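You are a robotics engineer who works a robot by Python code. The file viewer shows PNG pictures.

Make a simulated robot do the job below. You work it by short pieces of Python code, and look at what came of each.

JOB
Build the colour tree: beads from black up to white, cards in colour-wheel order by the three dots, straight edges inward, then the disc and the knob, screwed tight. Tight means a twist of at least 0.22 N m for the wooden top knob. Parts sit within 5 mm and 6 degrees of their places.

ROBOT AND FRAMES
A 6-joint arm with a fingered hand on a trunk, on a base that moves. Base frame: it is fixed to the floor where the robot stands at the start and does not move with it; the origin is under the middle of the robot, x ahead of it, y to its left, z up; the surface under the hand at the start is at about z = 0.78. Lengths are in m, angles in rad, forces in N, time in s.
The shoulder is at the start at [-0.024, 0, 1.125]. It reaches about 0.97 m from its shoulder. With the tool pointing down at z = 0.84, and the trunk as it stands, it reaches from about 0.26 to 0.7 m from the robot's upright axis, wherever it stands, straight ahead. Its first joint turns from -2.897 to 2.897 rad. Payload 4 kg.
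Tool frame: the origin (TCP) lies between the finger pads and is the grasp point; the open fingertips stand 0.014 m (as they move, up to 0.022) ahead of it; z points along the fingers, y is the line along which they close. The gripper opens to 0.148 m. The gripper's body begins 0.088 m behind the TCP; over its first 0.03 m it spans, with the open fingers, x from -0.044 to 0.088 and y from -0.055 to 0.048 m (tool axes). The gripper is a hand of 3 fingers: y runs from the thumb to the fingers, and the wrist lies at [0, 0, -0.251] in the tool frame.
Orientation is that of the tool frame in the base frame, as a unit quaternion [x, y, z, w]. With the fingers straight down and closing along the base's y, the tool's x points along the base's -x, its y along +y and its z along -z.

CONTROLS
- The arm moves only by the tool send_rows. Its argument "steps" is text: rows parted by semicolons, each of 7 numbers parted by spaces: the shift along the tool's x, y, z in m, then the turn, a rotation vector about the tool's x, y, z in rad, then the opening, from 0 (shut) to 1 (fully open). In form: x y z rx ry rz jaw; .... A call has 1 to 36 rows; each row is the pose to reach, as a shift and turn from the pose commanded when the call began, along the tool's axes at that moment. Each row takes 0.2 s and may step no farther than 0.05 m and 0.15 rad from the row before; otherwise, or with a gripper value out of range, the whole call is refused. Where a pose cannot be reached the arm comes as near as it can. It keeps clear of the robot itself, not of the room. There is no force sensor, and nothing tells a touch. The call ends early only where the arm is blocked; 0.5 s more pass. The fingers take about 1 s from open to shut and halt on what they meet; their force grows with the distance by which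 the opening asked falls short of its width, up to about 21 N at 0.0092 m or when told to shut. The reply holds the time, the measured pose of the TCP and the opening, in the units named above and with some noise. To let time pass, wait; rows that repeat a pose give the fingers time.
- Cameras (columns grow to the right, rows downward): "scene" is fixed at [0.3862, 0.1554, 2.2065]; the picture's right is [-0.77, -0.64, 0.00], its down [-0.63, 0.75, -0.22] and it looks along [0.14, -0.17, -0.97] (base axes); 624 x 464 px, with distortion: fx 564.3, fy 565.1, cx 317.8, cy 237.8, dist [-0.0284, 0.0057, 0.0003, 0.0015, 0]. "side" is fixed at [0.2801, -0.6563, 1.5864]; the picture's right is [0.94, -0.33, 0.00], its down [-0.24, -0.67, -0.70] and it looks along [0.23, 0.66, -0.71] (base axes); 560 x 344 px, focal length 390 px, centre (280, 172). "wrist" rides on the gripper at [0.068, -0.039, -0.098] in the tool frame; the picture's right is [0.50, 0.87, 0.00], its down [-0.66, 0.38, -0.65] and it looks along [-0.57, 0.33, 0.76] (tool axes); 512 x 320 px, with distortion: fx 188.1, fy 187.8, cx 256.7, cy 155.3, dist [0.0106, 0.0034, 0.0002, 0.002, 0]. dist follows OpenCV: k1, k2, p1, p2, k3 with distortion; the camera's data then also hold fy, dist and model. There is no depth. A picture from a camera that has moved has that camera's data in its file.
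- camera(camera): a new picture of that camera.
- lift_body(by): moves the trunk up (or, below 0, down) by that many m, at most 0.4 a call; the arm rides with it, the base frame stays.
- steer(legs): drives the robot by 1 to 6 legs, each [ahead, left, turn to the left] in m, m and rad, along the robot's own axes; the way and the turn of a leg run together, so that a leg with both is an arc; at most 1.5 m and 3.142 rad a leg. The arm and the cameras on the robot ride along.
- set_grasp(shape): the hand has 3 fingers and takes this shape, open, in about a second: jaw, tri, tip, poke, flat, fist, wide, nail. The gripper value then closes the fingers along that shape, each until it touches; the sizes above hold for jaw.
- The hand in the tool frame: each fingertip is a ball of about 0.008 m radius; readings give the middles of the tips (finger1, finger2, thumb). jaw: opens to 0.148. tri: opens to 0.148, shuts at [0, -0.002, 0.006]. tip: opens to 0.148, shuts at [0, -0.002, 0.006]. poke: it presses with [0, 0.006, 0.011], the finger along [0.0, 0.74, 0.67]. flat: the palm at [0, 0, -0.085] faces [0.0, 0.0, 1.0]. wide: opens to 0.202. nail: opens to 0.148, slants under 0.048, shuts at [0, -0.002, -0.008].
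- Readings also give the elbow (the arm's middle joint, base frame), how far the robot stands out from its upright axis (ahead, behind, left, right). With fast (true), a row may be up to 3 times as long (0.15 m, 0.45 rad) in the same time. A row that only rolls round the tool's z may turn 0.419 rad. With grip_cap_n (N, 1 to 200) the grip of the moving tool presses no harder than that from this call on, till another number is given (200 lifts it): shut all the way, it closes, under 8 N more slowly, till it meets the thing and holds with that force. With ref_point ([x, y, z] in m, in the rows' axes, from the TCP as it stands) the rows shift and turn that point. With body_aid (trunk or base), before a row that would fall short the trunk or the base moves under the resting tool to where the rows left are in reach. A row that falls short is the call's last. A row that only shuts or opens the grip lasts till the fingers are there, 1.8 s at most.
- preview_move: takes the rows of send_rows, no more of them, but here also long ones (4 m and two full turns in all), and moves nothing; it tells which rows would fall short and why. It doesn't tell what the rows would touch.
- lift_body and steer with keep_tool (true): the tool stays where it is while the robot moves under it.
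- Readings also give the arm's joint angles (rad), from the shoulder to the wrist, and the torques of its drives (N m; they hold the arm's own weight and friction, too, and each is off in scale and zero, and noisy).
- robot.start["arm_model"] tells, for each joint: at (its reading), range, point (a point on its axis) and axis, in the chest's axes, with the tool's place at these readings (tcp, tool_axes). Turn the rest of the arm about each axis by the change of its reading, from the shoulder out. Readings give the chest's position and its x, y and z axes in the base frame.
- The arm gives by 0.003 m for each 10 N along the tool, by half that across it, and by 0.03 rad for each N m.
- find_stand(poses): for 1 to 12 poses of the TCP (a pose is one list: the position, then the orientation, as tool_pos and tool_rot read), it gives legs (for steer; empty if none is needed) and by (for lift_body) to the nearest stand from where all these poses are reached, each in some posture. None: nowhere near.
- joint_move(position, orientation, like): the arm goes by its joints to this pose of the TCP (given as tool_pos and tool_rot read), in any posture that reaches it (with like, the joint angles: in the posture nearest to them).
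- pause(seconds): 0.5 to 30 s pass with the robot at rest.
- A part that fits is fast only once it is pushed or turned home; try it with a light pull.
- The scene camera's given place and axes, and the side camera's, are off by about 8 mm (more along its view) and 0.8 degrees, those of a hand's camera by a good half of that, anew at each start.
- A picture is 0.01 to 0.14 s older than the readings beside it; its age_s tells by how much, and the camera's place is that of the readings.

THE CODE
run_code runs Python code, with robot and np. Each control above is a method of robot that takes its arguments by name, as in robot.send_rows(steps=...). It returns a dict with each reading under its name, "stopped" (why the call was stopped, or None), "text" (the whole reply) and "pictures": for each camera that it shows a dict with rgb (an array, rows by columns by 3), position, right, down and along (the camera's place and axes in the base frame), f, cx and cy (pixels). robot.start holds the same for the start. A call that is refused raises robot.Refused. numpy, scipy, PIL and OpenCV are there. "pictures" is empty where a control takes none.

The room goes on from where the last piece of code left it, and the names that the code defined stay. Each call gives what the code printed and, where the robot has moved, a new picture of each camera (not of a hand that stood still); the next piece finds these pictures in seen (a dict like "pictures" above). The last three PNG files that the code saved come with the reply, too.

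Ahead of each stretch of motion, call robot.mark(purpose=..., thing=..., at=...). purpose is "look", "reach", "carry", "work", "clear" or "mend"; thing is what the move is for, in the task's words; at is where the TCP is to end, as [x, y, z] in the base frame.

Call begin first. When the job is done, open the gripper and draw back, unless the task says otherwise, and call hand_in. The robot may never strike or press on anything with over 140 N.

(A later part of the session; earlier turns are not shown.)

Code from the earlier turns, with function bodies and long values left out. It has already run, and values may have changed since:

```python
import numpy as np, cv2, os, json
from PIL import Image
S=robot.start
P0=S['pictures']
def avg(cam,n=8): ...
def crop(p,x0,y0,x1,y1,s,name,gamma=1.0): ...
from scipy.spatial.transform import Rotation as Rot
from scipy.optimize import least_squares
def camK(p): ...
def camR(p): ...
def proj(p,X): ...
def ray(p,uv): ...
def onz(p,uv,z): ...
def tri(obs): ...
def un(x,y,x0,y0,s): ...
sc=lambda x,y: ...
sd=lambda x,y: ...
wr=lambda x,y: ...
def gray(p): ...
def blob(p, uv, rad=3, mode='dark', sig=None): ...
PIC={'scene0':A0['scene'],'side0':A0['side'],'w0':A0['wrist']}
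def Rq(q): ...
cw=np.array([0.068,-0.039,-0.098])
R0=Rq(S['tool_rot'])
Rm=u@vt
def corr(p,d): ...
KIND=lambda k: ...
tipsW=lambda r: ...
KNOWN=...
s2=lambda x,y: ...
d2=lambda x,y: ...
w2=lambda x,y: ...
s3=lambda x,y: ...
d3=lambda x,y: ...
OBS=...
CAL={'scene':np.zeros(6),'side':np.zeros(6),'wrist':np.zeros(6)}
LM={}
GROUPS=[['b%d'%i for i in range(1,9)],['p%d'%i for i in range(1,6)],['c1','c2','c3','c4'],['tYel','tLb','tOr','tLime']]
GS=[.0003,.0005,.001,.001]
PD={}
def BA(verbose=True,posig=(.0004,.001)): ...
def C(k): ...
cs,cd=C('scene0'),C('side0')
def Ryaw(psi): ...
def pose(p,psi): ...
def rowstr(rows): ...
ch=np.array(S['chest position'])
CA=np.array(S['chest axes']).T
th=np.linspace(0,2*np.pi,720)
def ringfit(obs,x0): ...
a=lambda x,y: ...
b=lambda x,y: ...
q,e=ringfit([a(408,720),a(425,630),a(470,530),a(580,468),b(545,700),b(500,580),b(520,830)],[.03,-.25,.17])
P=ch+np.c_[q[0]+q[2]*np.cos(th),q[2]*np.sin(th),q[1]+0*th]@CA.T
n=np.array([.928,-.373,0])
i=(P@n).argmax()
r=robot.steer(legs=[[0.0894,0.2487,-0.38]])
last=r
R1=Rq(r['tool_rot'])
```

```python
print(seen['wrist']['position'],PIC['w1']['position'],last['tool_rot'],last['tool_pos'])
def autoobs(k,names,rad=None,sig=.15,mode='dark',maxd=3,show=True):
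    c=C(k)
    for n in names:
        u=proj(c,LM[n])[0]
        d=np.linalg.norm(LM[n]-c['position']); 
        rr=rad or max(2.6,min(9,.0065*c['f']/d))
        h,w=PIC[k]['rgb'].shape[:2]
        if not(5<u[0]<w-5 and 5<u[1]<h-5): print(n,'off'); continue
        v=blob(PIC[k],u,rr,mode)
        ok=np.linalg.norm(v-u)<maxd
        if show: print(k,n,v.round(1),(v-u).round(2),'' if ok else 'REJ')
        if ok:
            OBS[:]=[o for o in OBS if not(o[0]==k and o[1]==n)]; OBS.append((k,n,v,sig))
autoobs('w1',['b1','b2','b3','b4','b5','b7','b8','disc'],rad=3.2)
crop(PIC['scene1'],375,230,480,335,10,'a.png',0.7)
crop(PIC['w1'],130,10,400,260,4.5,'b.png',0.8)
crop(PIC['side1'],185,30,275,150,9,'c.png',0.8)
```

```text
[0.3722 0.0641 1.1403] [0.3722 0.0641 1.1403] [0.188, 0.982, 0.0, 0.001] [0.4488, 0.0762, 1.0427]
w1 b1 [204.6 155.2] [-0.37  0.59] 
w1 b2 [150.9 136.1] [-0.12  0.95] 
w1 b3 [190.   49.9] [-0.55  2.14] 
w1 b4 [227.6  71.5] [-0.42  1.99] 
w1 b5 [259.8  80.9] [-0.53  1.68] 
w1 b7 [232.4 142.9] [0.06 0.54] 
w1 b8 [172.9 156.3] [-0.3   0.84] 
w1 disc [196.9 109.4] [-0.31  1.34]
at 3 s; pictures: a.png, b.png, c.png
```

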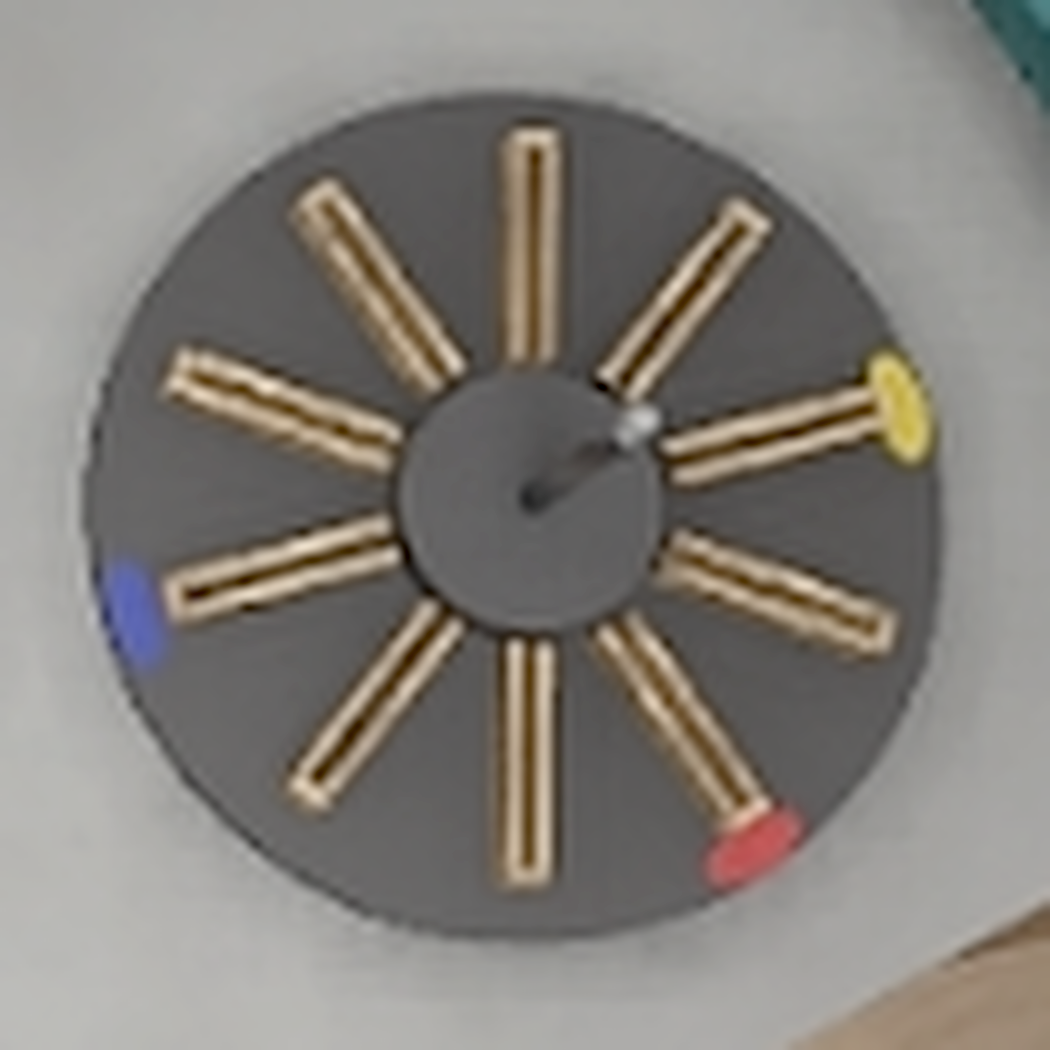

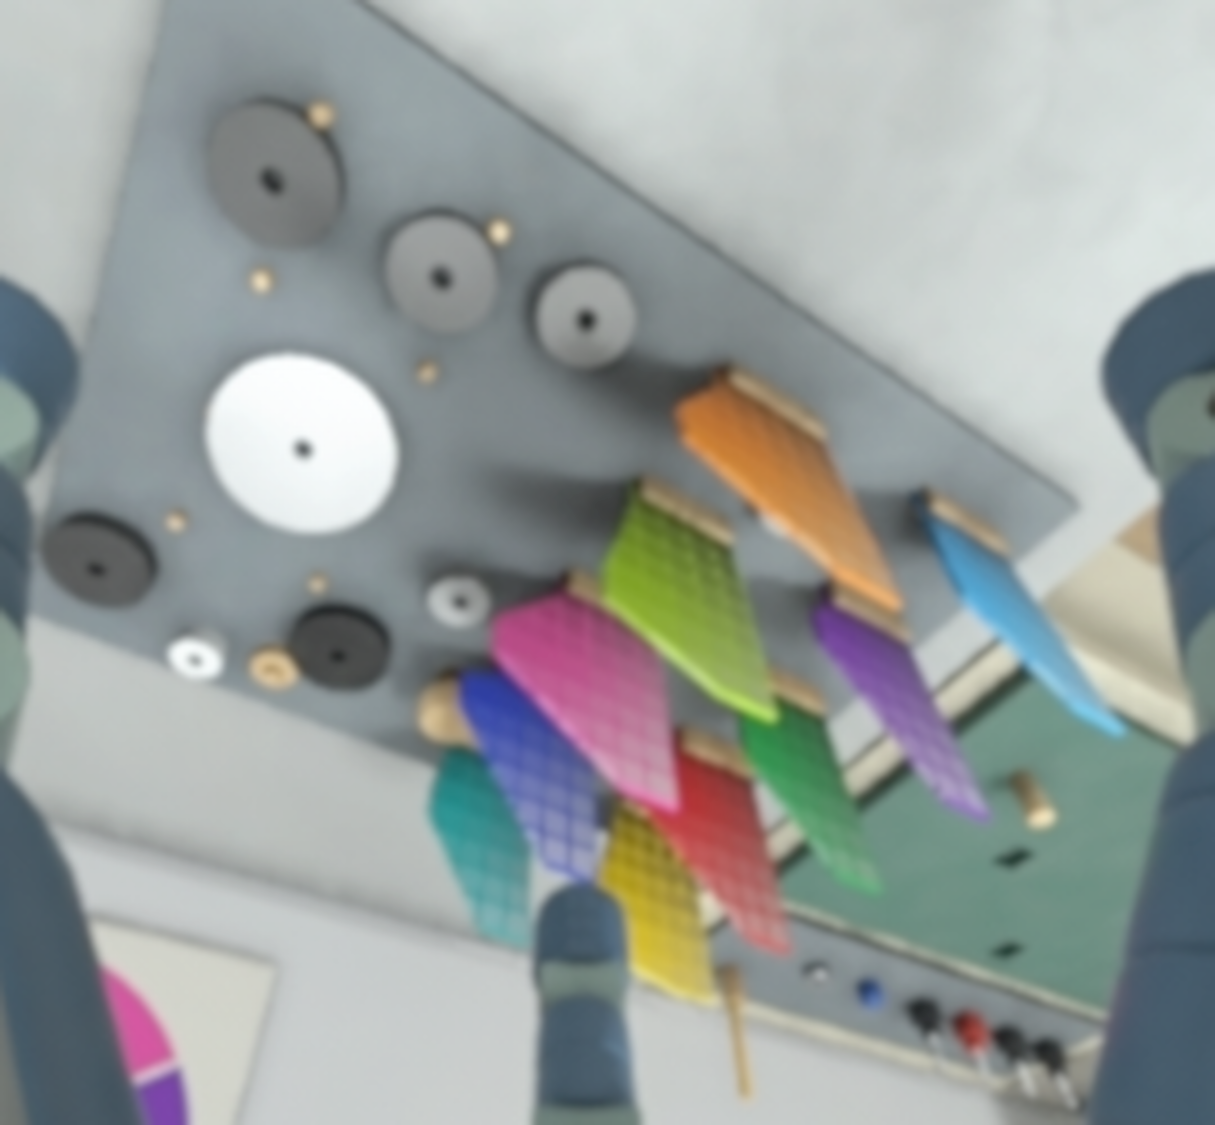

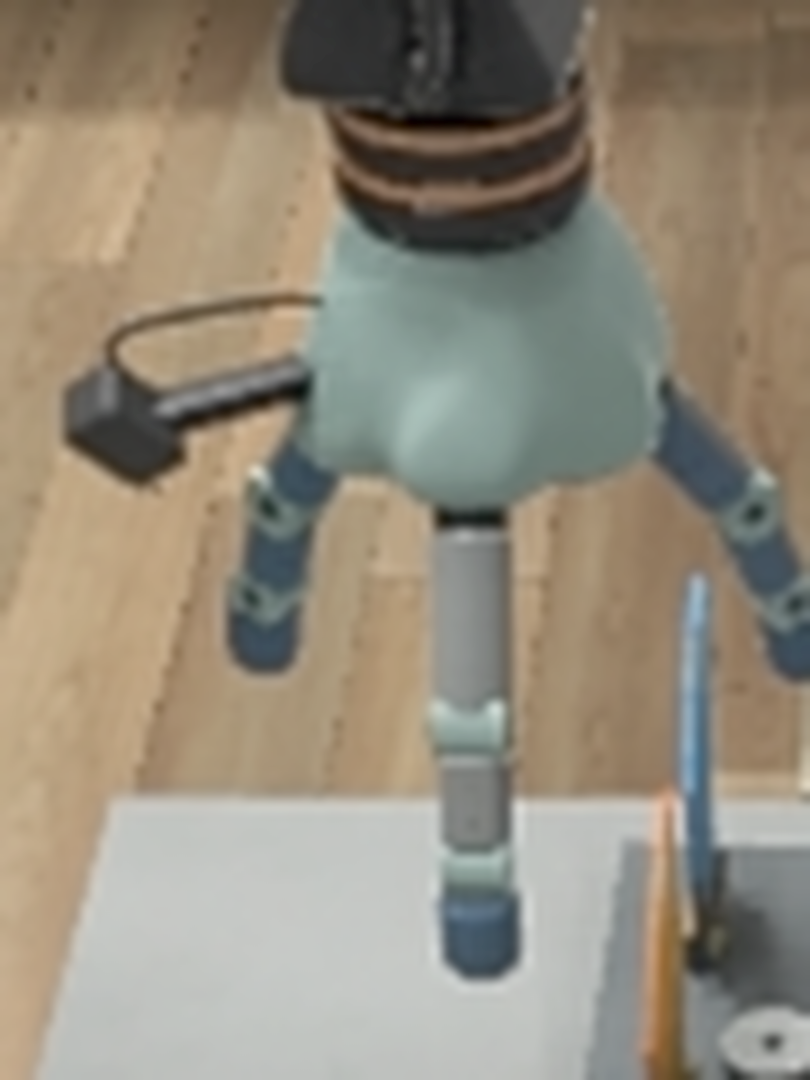

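```python
s4=lambda x,y:un(x,y,375,230,10); w4=lambda x,y:un(x,y,130,10,4.5)
autoobs('w1',['p1','p2','p3','p4','p5'],rad=3.5,sig=.5,mode='tan')
OBS+=[('scene1','rodbase',s4(534,497),.5),('scene1','bdot',s4(135,614),.5),('w0','bdot',wr(457,137),.5),
      ('scene1','rdot',s4(754,850),.6),('side0','rdot',d3(110,543),.6),
      ('w1','c4',w4(1079,507),.7),('w1','tLb',w4(1125,735),.8),('w1','tOr',w4(902,612),.8),('w1','tLime',w4(778,720),.8),('w1','tYel',w4(714,1002),.8)]
GROUPS.append(['ydot','rdot','bdot']); GS.append(.0005)
def toolpose(p):
    R=camR(p)@Rm.T; return p['position']-R@cw, R
cw=np.array([0.068,-0.0392,-0.098])
Rm=R0.T@camR(P0['wrist'])
# make the mount exactly symmetric about its 30 degree azimuth
al=np.arccos(Rm[2,2]); a=np.array([-np.sin(al)*np.cos(np.pi/6),np.sin(al)*.5,np.cos(al)]); rr=np.array([.5,np.sqrt(3)/2,0]); Rm=np.array([rr,np.cross(a,rr),a]).T
print(np.degrees(al),Rm)
for k in('w0','w1'):
    p,R=toolpose(PIC[k]); print(k,p,Rot.from_matrix(R@np.diag([-1.,1,-1])).as_rotvec())
KNOWN.clear()
ft=np.array(S['fingertips'])
p,R=toolpose(PIC['w0']); T=p+ft@R.T
KNOWN+=[('side0',T[0],un(119,853,150,0,6),.7),('side0',T[1],un(512,765,150,0,6),.7),('side0',T[2],un(399,1037,150,0,6),.7),
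        ('scene0',T[1],un(115,592,330,225,8),.7),('scene0',T[0],un(556,962,330,225,8),.7)]
p,R=toolpose(PIC['w1']); T=p+ft@R.T
KNOWN+=[('side1',T[0],un(262,641,185,30,9),.7),('side1',T[2],un(482,941,185,30,9),.7)]
BA()
def ortho(c,O,ex,ey,w,h,res=.0004,img=None):
    # picture of plane through O; columns along ex, rows along -ey; w,h=(min,max)
    xs=np.arange(w[0],w[1],res); ys=np.arange(h[1],h[0],-res)
    X,Y=np.meshgrid(xs,ys); Pw=np.array(O)+X.reshape(-1,1)*np.array(ex)+Y.reshape(-1,1)*np.array(ey)
    uv=proj(c,Pw).astype(np.float32); 
    bad=((Pw-c['position'])@c['along'])<=0.01; uv[bad]=-100
    im=img if img is not None else (c['f32'] if 'f32' in c else c['rgb'].astype(np.float32))
    return cv2.remap(im.astype(np.float32),uv[:,0].reshape(X.shape),uv[:,1].reshape(X.shape),cv2.INTER_CUBIC)
def sv(im,name,gamma=1.):
    Image.fromarray((255*np.clip(im/255.,0,1)**gamma).astype(np.uint8)).save(name)
def grid(im,w,h,res,step=.01,lab=.05,col=(255,255,0),O=(0,0)):
    im=np.ascontiguousarray(im.copy()); ov=im.copy()
    for x in np.arange(np.ceil(w[0]/step-1e-9)*step,w[1],step):
        i=int(round((x-w[0])/res)); cv2.line(ov,(i,0),(i,im.shape[0]),col,1)
        if abs(x/lab-round(x/lab))<1e-6: cv2.putText(im,'%d'%round((x+O[0])*1000),(i+2,12),0,.45,(255,0,0),1);cv2.putText(ov,'%d'%round((x+O[0])*1000),(i+2,12),0,.45,(255,0,0),1)
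    for y in np.arange(np.ceil(h[0]/step-1e-9)*step,h[1],step):
        j=int(round((h[1]-y)/res)); cv2.line(ov,(0,j),(im.shape[1],j),col,1)
        if abs(y/lab-round(y/lab))<1e-6: cv2.putText(im,'%d'%round((y+O[1])*1000),(2,j-2),0,.45,(255,0,0),1);cv2.putText(ov,'%d'%round((y+O[1])*1000),(2,j-2),0,.45,(255,0,0),1)
    return im*.7+ov*.3
w,h=(.36,.86),(-.2,.35)
sv(grid(ortho(C('scene0'),[0,0,.797],[1,0,0],[0,1,0],w,h,.0004),w,h,.0004,.05),'a.png',.8)
```

```text
w1 p1 [168.5 125.8] [-0.56  1.07] 
w1 p2 [199.9 139.2] [-0.34  0.84] 
w1 p3 [187.5  72.3] [-0.85  1.23] 
w1 p4 [224.5  92.8] [-0.37  1.33] 
w1 p5 [240.7  61.1] [-0.7   1.79] 
40.87298529592331 [[ 0.5    -0.6549 -0.5667]
 [ 0.866   0.3781  0.3272]
 [ 0.     -0.6544  0.7562]]
w0 [ 0.3437 -0.0177  1.0418] [ 0.0003  0.0002 -0.0004]
w1 [0.4499 0.0755 1.0423] [ 0.0021  0.0004 -0.3797]
rms 0.5621266816735232
scene [-0.0004  0.0088  0.0013 -0.0073  0.0073  0.0027] +- [0.0045 0.005  0.0049 0.0038 0.0036 0.0034]
side [-0.0009  0.0016 -0.0052 -0.0004  0.0059  0.0163] +- [0.0031 0.0024 0.0036 0.0027 0.0032 0.0028]
wrist [-0.003  -0.0059 -0.0004 -0.007  -0.0009  0.0056] +- [0.0014 0.0016 0.0015 0.003  0.0029 0.003 ]
b1 [ 0.6782 -0.0198  0.7987] +- [0.0016 0.0015 0.0022]
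b2 [ 0.6368 -0.1335  0.7988] +- [0.0015 0.0014 0.0022]
b3 [ 0.4533 -0.0331  0.7988] +- [0.0009 0.0012 0.0022]
b4 [0.4779 0.0274 0.7989] +- [0.001  0.0013 0.0022]
b5 [0.4863 0.0845 0.7989] +- [0.0011 0.0014 0.0022]
b6 [0.5563 0.1928 0.7988] +- [0.0014 0.0018 0.0022]
b7 [0.6326 0.0432 0.7987] +- [0.0015 0.0015 0.0022]
b8 [ 0.6911 -0.0948  0.799 ] +- [0.0017 0.0015 0.0022]
bdot [ 0.3518 -0.0938  0.7864] +- [0.0012 0.0014 0.0028]
c1 [ 0.6821 -0.1855  0.7835] +- [0.0022 0.0021 0.003 ]
c2 [ 0.3792 -0.0532  0.7834] +- [0.0014 0.0017 0.0029]
c3 [0.8513 0.2013 0.7836] +- [0.0031 0.0028 0.003 ]
c4 [0.5467 0.3321 0.7835] +- [0.0021 0.0027 0.0029]
disc [ 0.5593 -0.0304  0.7962] +- [0.0012 0.0013 0.0022]
p1 [ 0.6094 -0.0939  0.7917] +- [0.0015 0.0014 0.0023]
p2 [ 0.6368 -0.0299  0.7916] +- [0.0016 0.0015 0.0023]
p3 [ 0.4918 -0.0424  0.7918] +- [0.0011 0.0013 0.0023]
p4 [0.5199 0.0222 0.7918] +- [0.0012 0.0014 0.0023]
p5 [0.4606 0.0481 0.7917] +- [0.0011 0.0014 0.0023]
rdot [ 0.1954 -0.147   0.7864] +- [0.0016 0.0019 0.0028]
rodbase [ 0.2937 -0.1765  0.8053] +- [0.0011 0.0015 0.0034]
rodtip [ 0.2937 -0.1765  0.9326] +- [0.0011 0.0015 0.0023]
tLb [0.5701 0.2997 0.9158] +- [0.0018 0.0023 0.0022]
tLime [0.5809 0.1687 0.9154] +- [0.0017 0.0018 0.0022]
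tOr [0.5245 0.1934 0.9155] +- [0.0015 0.0019 0.0022]
tYel [0.7984 0.199  0.9154] +- [0.0026 0.0023 0.0022]
ydot [ 0.235  -0.26    0.7864] +- [0.0015 0.0018 0.0028]
  known side0 [0.6  0.55]
  known side0 [-1.67  0.65]
  known side0 [-0.21 -0.42]
  known scene0 [0.58 1.59]
  known scene0 [-0.6 -0.2]
  known side1 [ 0.73 -0.13]
  known side1 [ 0.48 -0.53]
at 3 s; pictures: a.png
```

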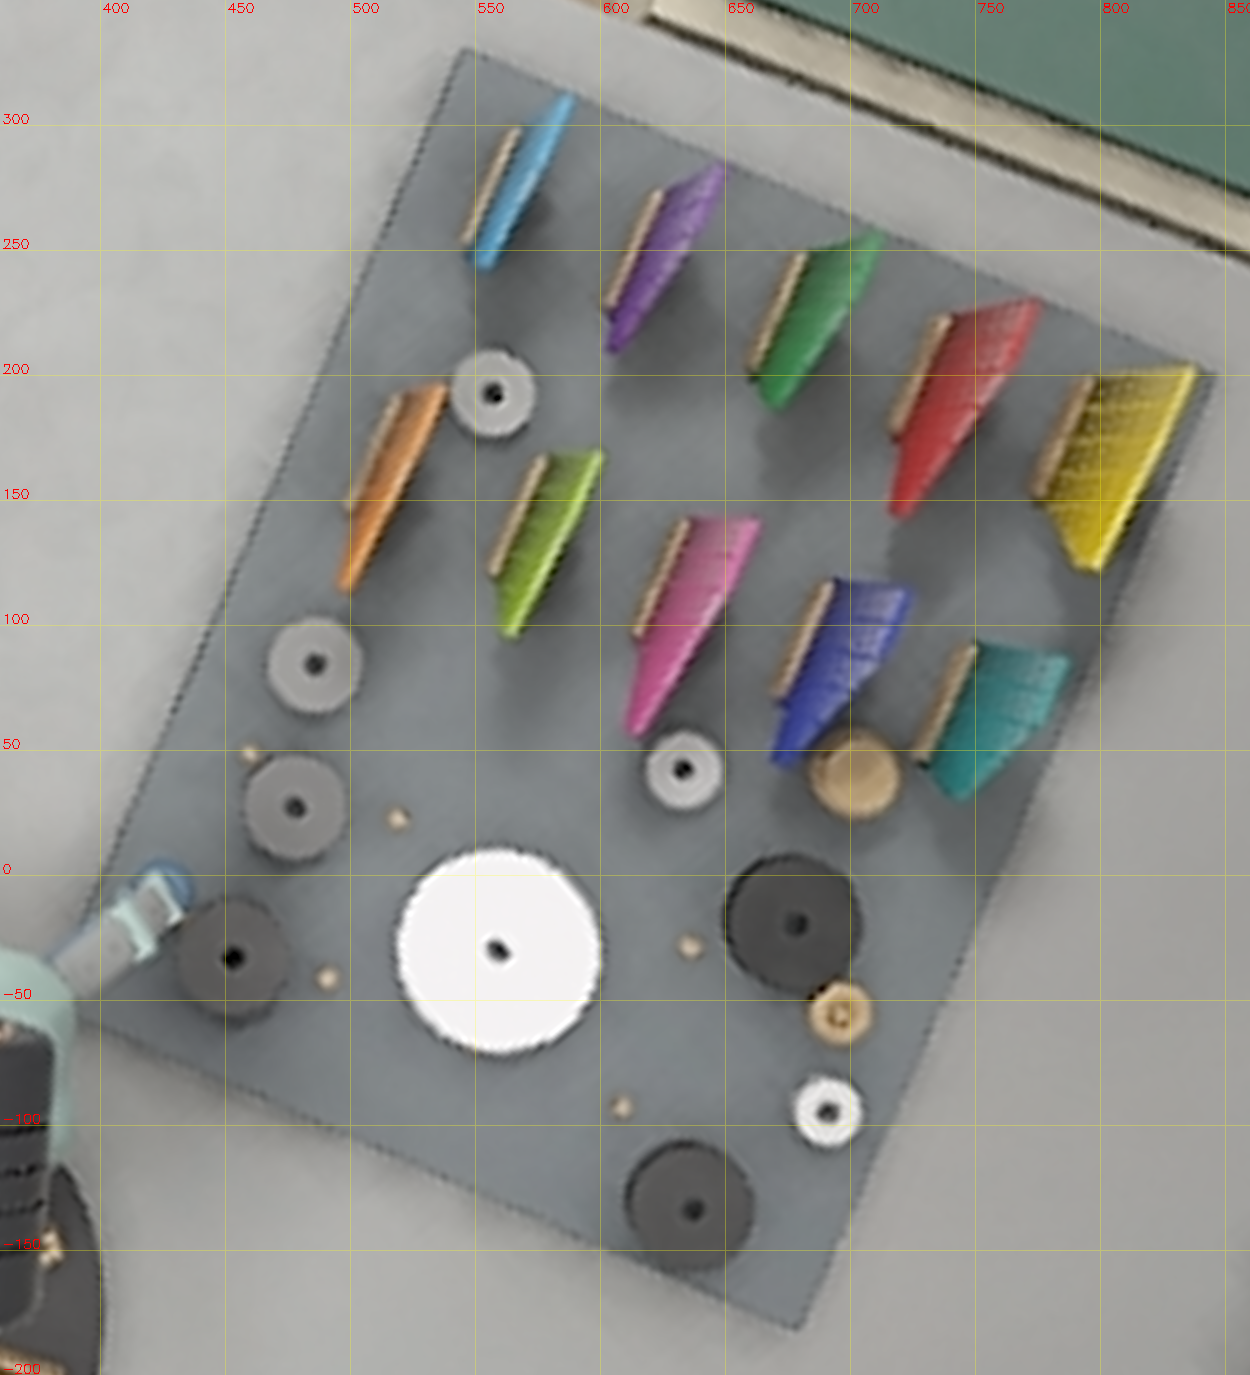

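```python
v=(LM['c3']-LM['c1'])+(LM['c4']-LM['c2']); ab=np.arctan2(v[1],v[0]); print(np.degrees(ab))
v=(LM['c1']-LM['c2'])+(LM['c3']-LM['c4']); print(np.degrees(np.arctan2(v[1],v[0])))
tB=np.array([np.cos(ab),np.sin(ab),0]); nB=np.array([np.sin(ab),-np.cos(ab),0]); ez=np.array([0,0,1.])
for k in('tLb','tYel','tOr','tLime'): print(k,LM[k]@nB,LM[k]@tB)
CARDS=[['orange','lime','pink','blue','teal'],['lblue','purple','green','red','yellow']]
n0=(LM['tLb']@nB+LM['tOr']@nB)/2; dn=(LM['tYel']@nB-n0)/4
CE={}
for i,row in enumerate(CARDS):
    t0=[(LM['tOr']@tB+LM['tLime']@tB)/2,(LM['tLb']@tB+LM['tYel']@tB)/2][i]
    for j,c in enumerate(row): CE[c]=(n0+j*dn)*nB+t0*tB
print(dn,CE)
def cardsheet(k,name,names=None):
    w,h=(-.01,.11),(.775,.925); rows=[]
    for row in (names or CARDS):
        rows.append(np.hstack([grid(ortho(C(k),CE[c],-tB,ez,w,h,.0004),w,h,.0004,.01,.02,(255,255,255)) for c in row]))
    sv(np.vstack(rows),name,.8)
cardsheet('w1','a.png'); cardsheet('scene0','b.png')
```

```text
66.43625926209597
-23.41808100086042
tLb 0.40280149885896777 0.502620248236656
tYel 0.6523207944830381 0.5015809637192955
tOr 0.403452524738142 0.3869999291414569
tLime 0.46504562137986777 0.38692412643310053
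0.062298445671120806 {'orange': array([0.5242, 0.1935, 0.    ]), 'lime': array([0.5813, 0.1686, 0.    ]), 'pink': array([0.6384, 0.1437, 0.    ]), 'blue': array([0.6955, 0.1188, 0.    ]), 'teal': array([0.7526, 0.0939, 0.    ]), 'lblue': array([0.5702, 0.2991, 0.    ]), 'purple': array([0.6273, 0.2742, 0.    ]), 'green': array([0.6844, 0.2493, 0.    ]), 'red': array([0.7415, 0.2244, 0.    ]), 'yellow': array([0.7987, 0.1995, 0.    ])}
at 3 s; pictures: a.png, b.png
```

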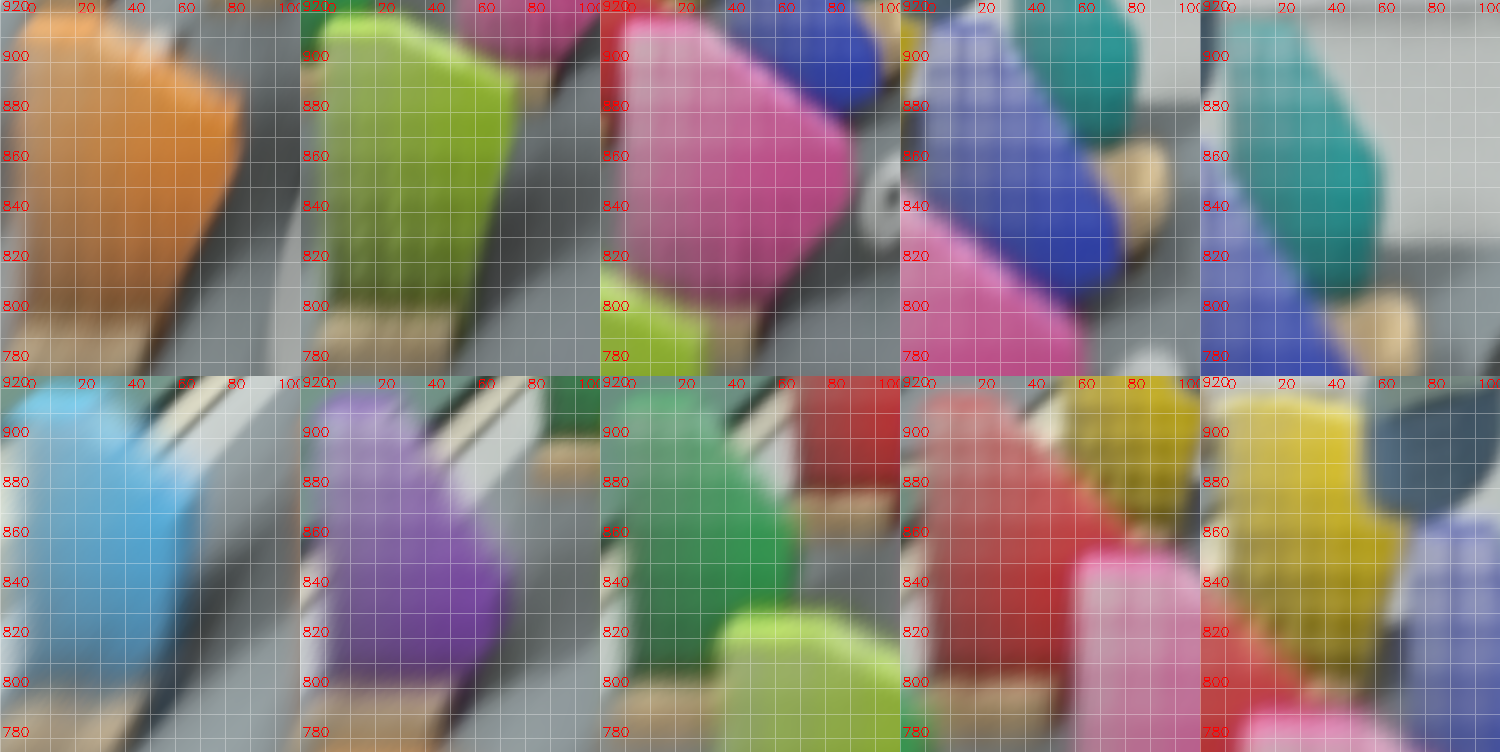

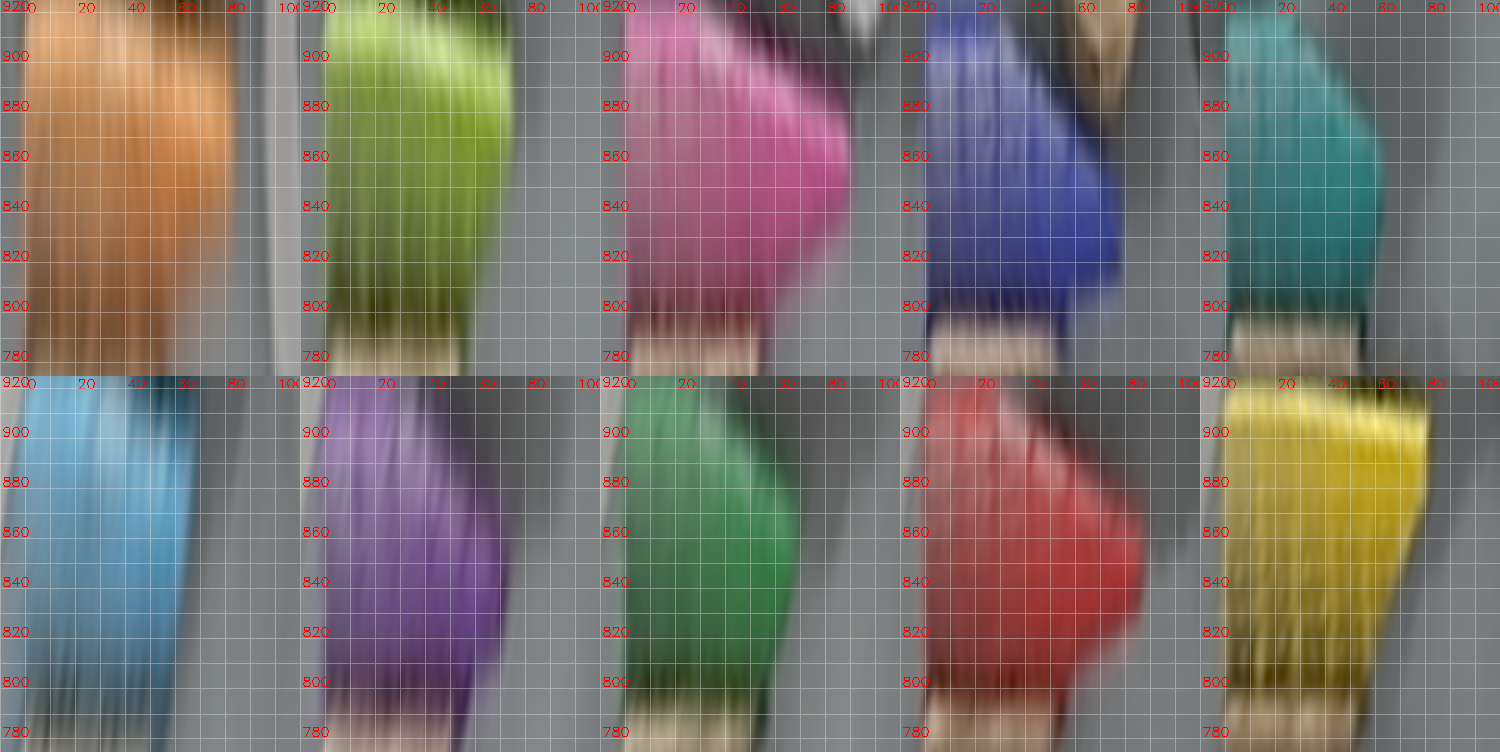

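```python
import time
nt=lambda p:np.array([p@nB,p@tB,p[2]])
W=lambda n,t,z:n*nB+t*tB+z*ez
for k in LM:
    if k[0] in 'bpd': print(k,nt(LM[k]))
PSI0=ab-np.pi/2
CMD={'p':np.array([0.4494,0.0758,1.0425]),'R':Ryaw(-0.379),'j':1.0}
LOG=[]
def plan(wps,v=0.044,w=0.14,blend=0.04,vend=None,acc=.016):
    """wps: list of (pos,R,jaw[,vmax]); rounded polyline, returns poses per row"""
    P=[(CMD['p'],CMD['R'],CMD['j'],v)]
    for q in wps:
        P.append((np.array(q[0],float),P[-1][1] if q[1] is None else q[1],P[-1][2] if q[2] is None else q[2],q[3] if len(q)>3 else v))
    # unwrap orientation as chain of relative rotations
    segs=[]
    for a,b in zip(P[:-1],P[1:]):
        rv=Rot.from_matrix(a[1].T@b[1]).as_rotvec(); segs.append((np.linalg.norm(b[0]-a[0]),rv))
    L=[max(d,np.linalg.norm(rv)/w*v,1e-5) for d,rv in segs]; cum=np.r_[0,np.cumsum(L)]
    def at(s):
        i=min(np.searchsorted(cum,s,side='right')-1,len(L)-1); f=(s-cum[i])/L[i]
        return P[i][0]+f*(P[i+1][0]-P[i][0]),P[i][1]@Rot.from_rotvec(f*segs[i][1]).as_matrix(),P[i][2]+f*(P[i+1][2]-P[i][2]),P[i+1][3]
    bl=blend if np.ndim(blend) else [blend]*(len(P)-2)
    def smooth(s):
        p,R,j,vm=at(s)
        for i in range(1,len(P)-1):
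            b=min(bl[i-1],L[i-1]*(.999 if i==1 else .5),L[i]*(.999 if i==len(P)-2 else .5))
            if b>1e-6 and abs(s-cum[i])<b:
                u=(s-cum[i]+b)/(2*b); A=at(cum[i]-b)[0];B=at(cum[i]+b)[0]
                p=(1-u)**2*A+2*u*(1-u)*P[i][0]+u*u*B
        return p,R,j,vm
    N=600; ss=np.linspace(0,cum[-1],N); ds=ss[1]
    vm=np.array([at(s)[3] for s in ss]); vm[0]=min(vm[0],acc*.6); vm[-1]=min(vm[-1],vend or acc*.4)
    for i in range(1,N): vm[i]=min(vm[i],np.sqrt(vm[i-1]**2+2*acc*ds))
    for i in range(N-2,-1,-1): vm[i]=min(vm[i],np.sqrt(vm[i+1]**2+2*acc*ds))
    tt=np.r_[0,np.cumsum(ds/((vm[1:]+vm[:-1])/2))]; n=max(1,int(np.ceil(tt[-1]-1e-6)))
    return [smooth(np.interp(tt[-1]*(k+1)/n,tt,ss))[:3] for k in range(n)]
def torows(poses):
    return [list(CMD['R'].T@(p-CMD['p']))+list(Rot.from_matrix(CMD['R'].T@R).as_rotvec())+[float(np.clip(j,0,1))] for p,R,j in poses]
def send(poses,show=True,**kw):
    global last
    for i in range(0,len(poses),36):
        ch_=poses[i:i+36]
        r=robot.send_rows(steps=rowstr(torows(ch_)),**kw); last=r
        CMD['p'],CMD['R'],CMD['j']=ch_[-1][0].copy(),ch_[-1][1].copy(),ch_[-1][2]
        LOG.append(dict(cmd=dict(CMD),r={k:v for k,v in r.items() if k!='pictures'},w={k:v for k,v in r['pictures'].get('wrist',{}).items() if k!='rgb'}))
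        if r['stopped'] or 'short' in r['text'] or 'block' in r['text']:
            print('!!',r['text']); raise RuntimeError('stopped')
    if show: status(r,len(poses))
    return r
def status(r,n=0):
    e=np.array(r['tool_pos'])-CMD['p']; er=Rot.from_matrix(Rq(r['tool_rot'])@CMD['R'].T).as_rotvec()
    s='t=%.1f rows=%d cmd %s read-cmd %s rot %s'%(r['time'],n,CMD['p'],(e*1000).round(1),(er*1000).round(0))
    if 'wrist' in r['pictures']:
        p,R=toolpose(r['pictures']['wrist']); s+=' | cam-cmd %s rot %s'%(((p-CMD['p'])*1000).round(1),(Rot.from_matrix(R@CMD['R'].T).as_rotvec()*1000).round(1))
    print(s); print('   grip',r['grip_width'],'tips',r['fingertips'],'tq',r['joint torques'],'q',r['joint angles'],'trunk',r['trunk travel left (down, up)'])
def go(wps,show=True,kw={},**k): return send(plan(wps,**k),show,**kw)
def prev(wps,**k): 
    t=robot.preview_move(steps=rowstr(torows(plan(wps,**k))[:36]))['text']; print(t.split('\n')[0]); return t
RB=Ryaw(PSI0)
b=LM['b1']
wps=[([b[0]-.05,b[1]+.015,.97],RB,.56),([b[0],b[1],.865],RB,.52)]
prev(wps,blend=.08)
robot.mark(purpose='reach',thing='black bead',at=[b[0],b[1],.80])
r=go(wps,blend=.08)
print(r['text'])
```

```text
b1 [0.6295 0.253  0.7987]
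b2 [0.6371 0.1322 0.7988]
b3 [0.4287 0.1509 0.7988]
b4 [0.4271 0.2162 0.7989]
b5 [0.412  0.2718 0.7989]
b6 [0.4329 0.3991 0.7988]
b7 [0.5626 0.2925 0.7987]
b8 [0.6714 0.1893 0.799 ]
disc [0.5248 0.1957 0.7962]
p1 [0.5961 0.1576 0.7917]
p2 [0.5956 0.2272 0.7916]
p3 [0.4677 0.1577 0.7918]
p4 [0.4677 0.2281 0.7918]
p5 [0.4029 0.2282 0.7917]
bdot [0.36   0.0547 0.7864]
every row is in reach
t=5.5 rows=10 cmd [ 0.6782 -0.0198  0.865 ] read-cmd [-1.3 -1.8  1.4] rot [-6.  1.  6.]
   grip 0.0761 tips [[0.0399, 0.0241, 0.0058], [-0.0395, 0.0238, 0.0062], [0.0005, -0.047, 0.0065]] tq [0.1, -21.74, 0.58, -6.22, 0.02, -0.17, 0.07] q [0.037, 0.826, 0.0, 1.309, 0.0, 0.873, -1.58] trunk [-0.275, 0.042]
time: 5.5
tool_pos: [0.6769, -0.0216, 0.8664]
tool_rot: [0.201, 0.979, -0.003, 0.0]
grip_width: 0.0761
shape: jaw
fingertips: [[0.0399, 0.0241, 0.0058], [-0.0395, 0.0238, 0.0062], [0.0005, -0.047, 0.0065]]
joint angles: [0.037, 0.826, 0.0, 1.309, 0.0, 0.873, -1.58]
joint torques: [0.1, -21.74, 0.58, -6.22, 0.02, -0.17, 0.07]
elbow: [0.4114, 0.0989, 1.3093]
joints allow a turn about the tool's z of: [4.538, -1.396]
trunk travel left (down, up): [-0.275, 0.042]
robot x, y, heading: [0.1341, 0.2217, -0.378]
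stands out: [0.665, 0.278, 0.354, 0.26]
chest position: [0.0847, 0.2409, 1.1301]
chest axes: [[0.9207, -0.3673, -0.1321], [0.3706, 0.9288, 0.0001], [0.1227, -0.049, 0.9912]]
at 5 s; pictures: scene, wrist, side
```

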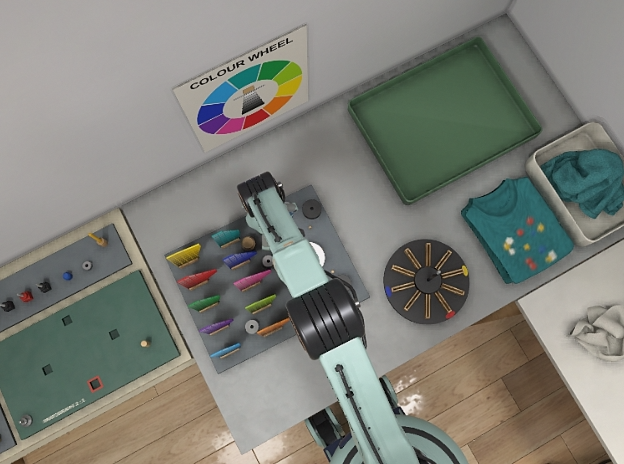

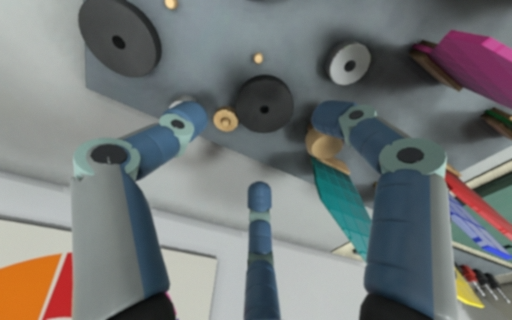

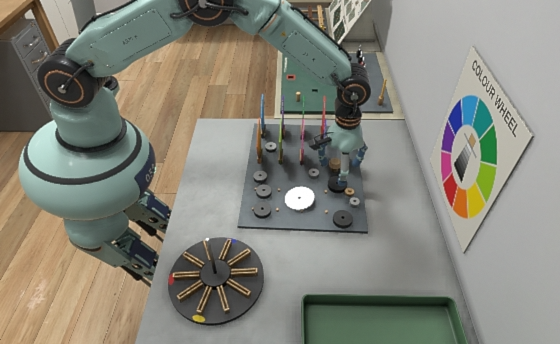

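```python
AM=S['arm_model']
def FK(r):
    q=np.array(r['joint angles']); R=np.eye(3); t=np.zeros(3)
    for i in range(7):
        ax=np.array(AM['axis'][i]); 
        if not ax.any(): continue
        Ri=Rot.from_rotvec(ax/np.linalg.norm(ax)*(q[i]-AM['at'][i])).as_matrix(); pt=np.array(AM['point'][i])
        t=t+R@(pt-Ri@pt); R=R@Ri
    CA=np.array(r['chest axes']).T
    return np.array(r['chest position'])+CA@(R@AM['tcp']+t), CA@R@np.array(AM['tool_axes']).T
def snap(k,cams=('wrist',),n=6):
    for c in cams:
        kk={'wrist':'w','side':'side','scene':'scene'}[c]+str(k)
        PIC[kk]=avg(c,n); PIC[kk]['cmd']=dict(CMD); PIC[kk]['read']={a:b for a,b in last.items() if a!='pictures'}; PIC[kk].pop('r')
    if 'wrist' in cams:
        p,R=toolpose(PIC['w%s'%k]); pf,Rf=FK(last)
        rv=lambda R:(Rot.from_matrix(R@CMD['R'].T).as_rotvec()*1000).round(1)
        print('cam-cmd',((p-CMD['p'])*1000).round(1),rv(R),' read-cmd',((last['tool_pos']-CMD['p'])*1000).round(1),rv(Rq(last['tool_rot'])),' fk-cmd',((pf-CMD['p'])*1000).round(1),rv(Rf))
snap(2,('wrist','side','scene'))
autoobs('w2',['b1','b2','b7'],rad=7,maxd=8,sig=.25)
autoobs('w2',['p1','p2'],rad=7,maxd=8,sig=1,mode='tan')
crop(PIC['w2'],0,0,512,320,2.6,'a.png',.8)
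crop(PIC['side2'],295,95,385,215,10,'b.png',.8)
```

```text
cam-cmd [-2.1 -0.6  0.3] [-3.4  1.3  3.4]  read-cmd [-1.3 -1.8  1.4] [-5.9  1.2  6.3]  fk-cmd [-1.3 -1.4  1.9] [-4.8  1.   4.2]
w2 b1 [264.1 109.2] [ 3.74 -1.73] 
w2 b2 [117.8  41.4] [ 1.05 -4.16] 
w2 b7 [350.   65.4] [ 4.67 -2.03] 
w2 p1 [169.7   2.1] [ 2.42 -4.07] 
w2 p2 [258.3  57.8] [ 3.93 -2.25]
at 5 s; pictures: a.png, b.png
```

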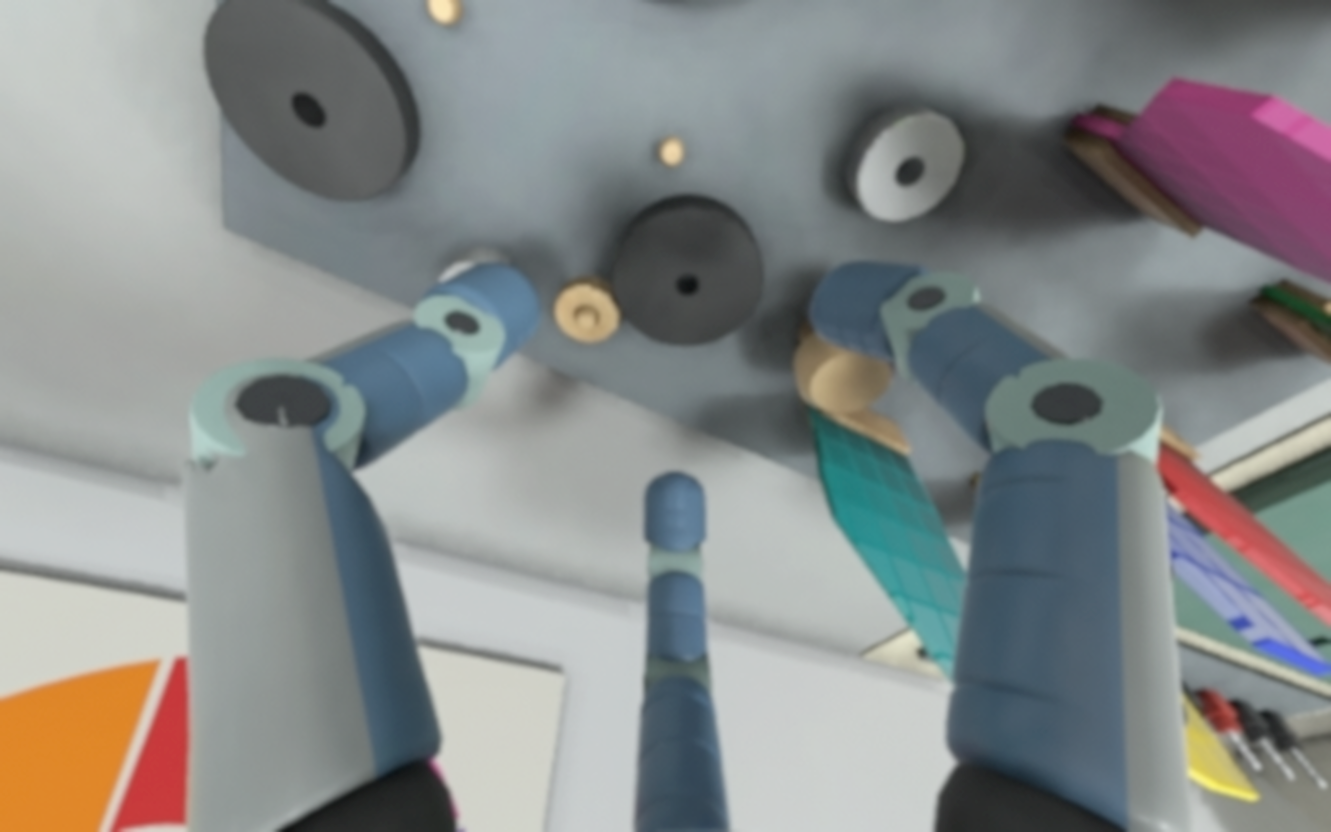

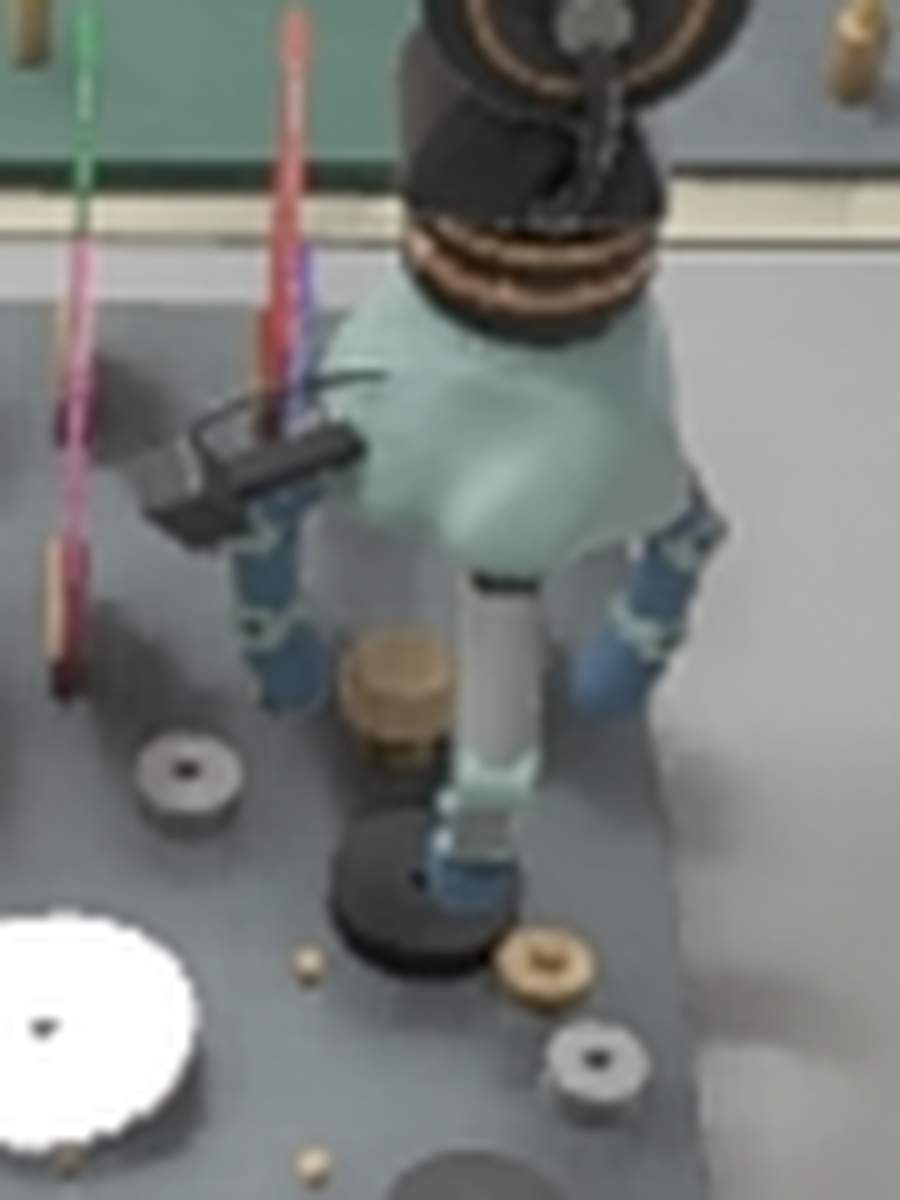

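```python
def wcam(d=None):
    p={k:v for k,v in PIC['w0'].items() if k not in('rgb','f32','r')}
    p['position']=cw.copy(); p['right'],p['down'],p['along']=Rm.T
    return corr(p,CAL['wrist'] if d is None else d)
def sphere_outline(c,X,r,n=60):
    d=X-c['position']; D=np.linalg.norm(d); d/=D; a=np.cross(d,[.3,.1,1]); a/=np.linalg.norm(a); b=np.cross(d,a)
    th=np.linspace(0,2*np.pi,n); rr=r*np.sqrt(1-(r/D)**2)
    return proj(c,X-d*r*r/D+rr*(np.outer(np.cos(th),a)+np.outer(np.sin(th),b)))
def view(p,box,s,name=None,curves=(),gamma=.8,pts=()):
    x0,y0,x1,y1=[int(v) for v in box]; x0=max(x0,0);y0=max(y0,0)
    im=cv2.resize(p['rgb'][y0:y1,x0:x1],None,fx=s,fy=s,interpolation=cv2.INTER_LANCZOS4)
    im=np.ascontiguousarray((255*(im/255.)**gamma).astype(np.uint8))
    for i,cv_ in enumerate(curves):
        col=(255,0,0)
        if isinstance(cv_,tuple): cv_,col=cv_
        q=((np.array(cv_)-[x0,y0]+.5)*s-.5)*16
        cv2.polylines(im,[q.round().astype(np.int32)],False,col,1,cv2.LINE_AA,4)
    for u in pts:
        q=((np.array(u)-[x0,y0]+.5)*s-.5).round().astype(int); cv2.drawMarker(im,tuple(map(int,q)),(0,255,0),cv2.MARKER_CROSS,10,1)
    if name: Image.fromarray(im).save(name)
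    return im
OBS[:]=[o for o in OBS if not(o[0]=='w2' and o[1]=='p1')]
OBS.append(('w2','c1',un(225,228,0,0,2.6),1.5))
BA(False,posig=(.0007,.0015)); print(CAL,PD)
c=wcam(); c0=wcam(np.zeros(6))
f2=np.array(last['fingertips']); 
view(PIC['w2'],(150,80,370,230),6,'a.png',[sphere_outline(c,X,.008) for X in f2]+[(sphere_outline(c0,X,.008),(0,255,0)) for X in f2])
view(PIC['w1'],(70,50,450,250),3.5,'b.png',[sphere_outline(c,X,.008) for X in ft]+[(sphere_outline(c0,X,.008),(0,255,0)) for X in ft])
```

```text
{'scene': array([ 0.0013,  0.0083,  0.0093, -0.0091,  0.0057, -0.0006]), 'side': array([-0.0011,  0.0021,  0.0027,  0.0016,  0.0046,  0.0134]), 'wrist': array([-0.0037, -0.0056,  0.0004, -0.0072,  0.0039,  0.0034])} {'w0': array([-0.0002,  0.0005,  0.0005, -0.0004,  0.    ,  0.0003]), 'w1': array([ 0.0005, -0.001 , -0.0009,  0.0001, -0.0002,  0.0007]), 'w2': array([-0.0004,  0.0001,  0.0003, -0.0002,  0.0005, -0.0008])}
at 5 s; pictures: a.png, b.png
```

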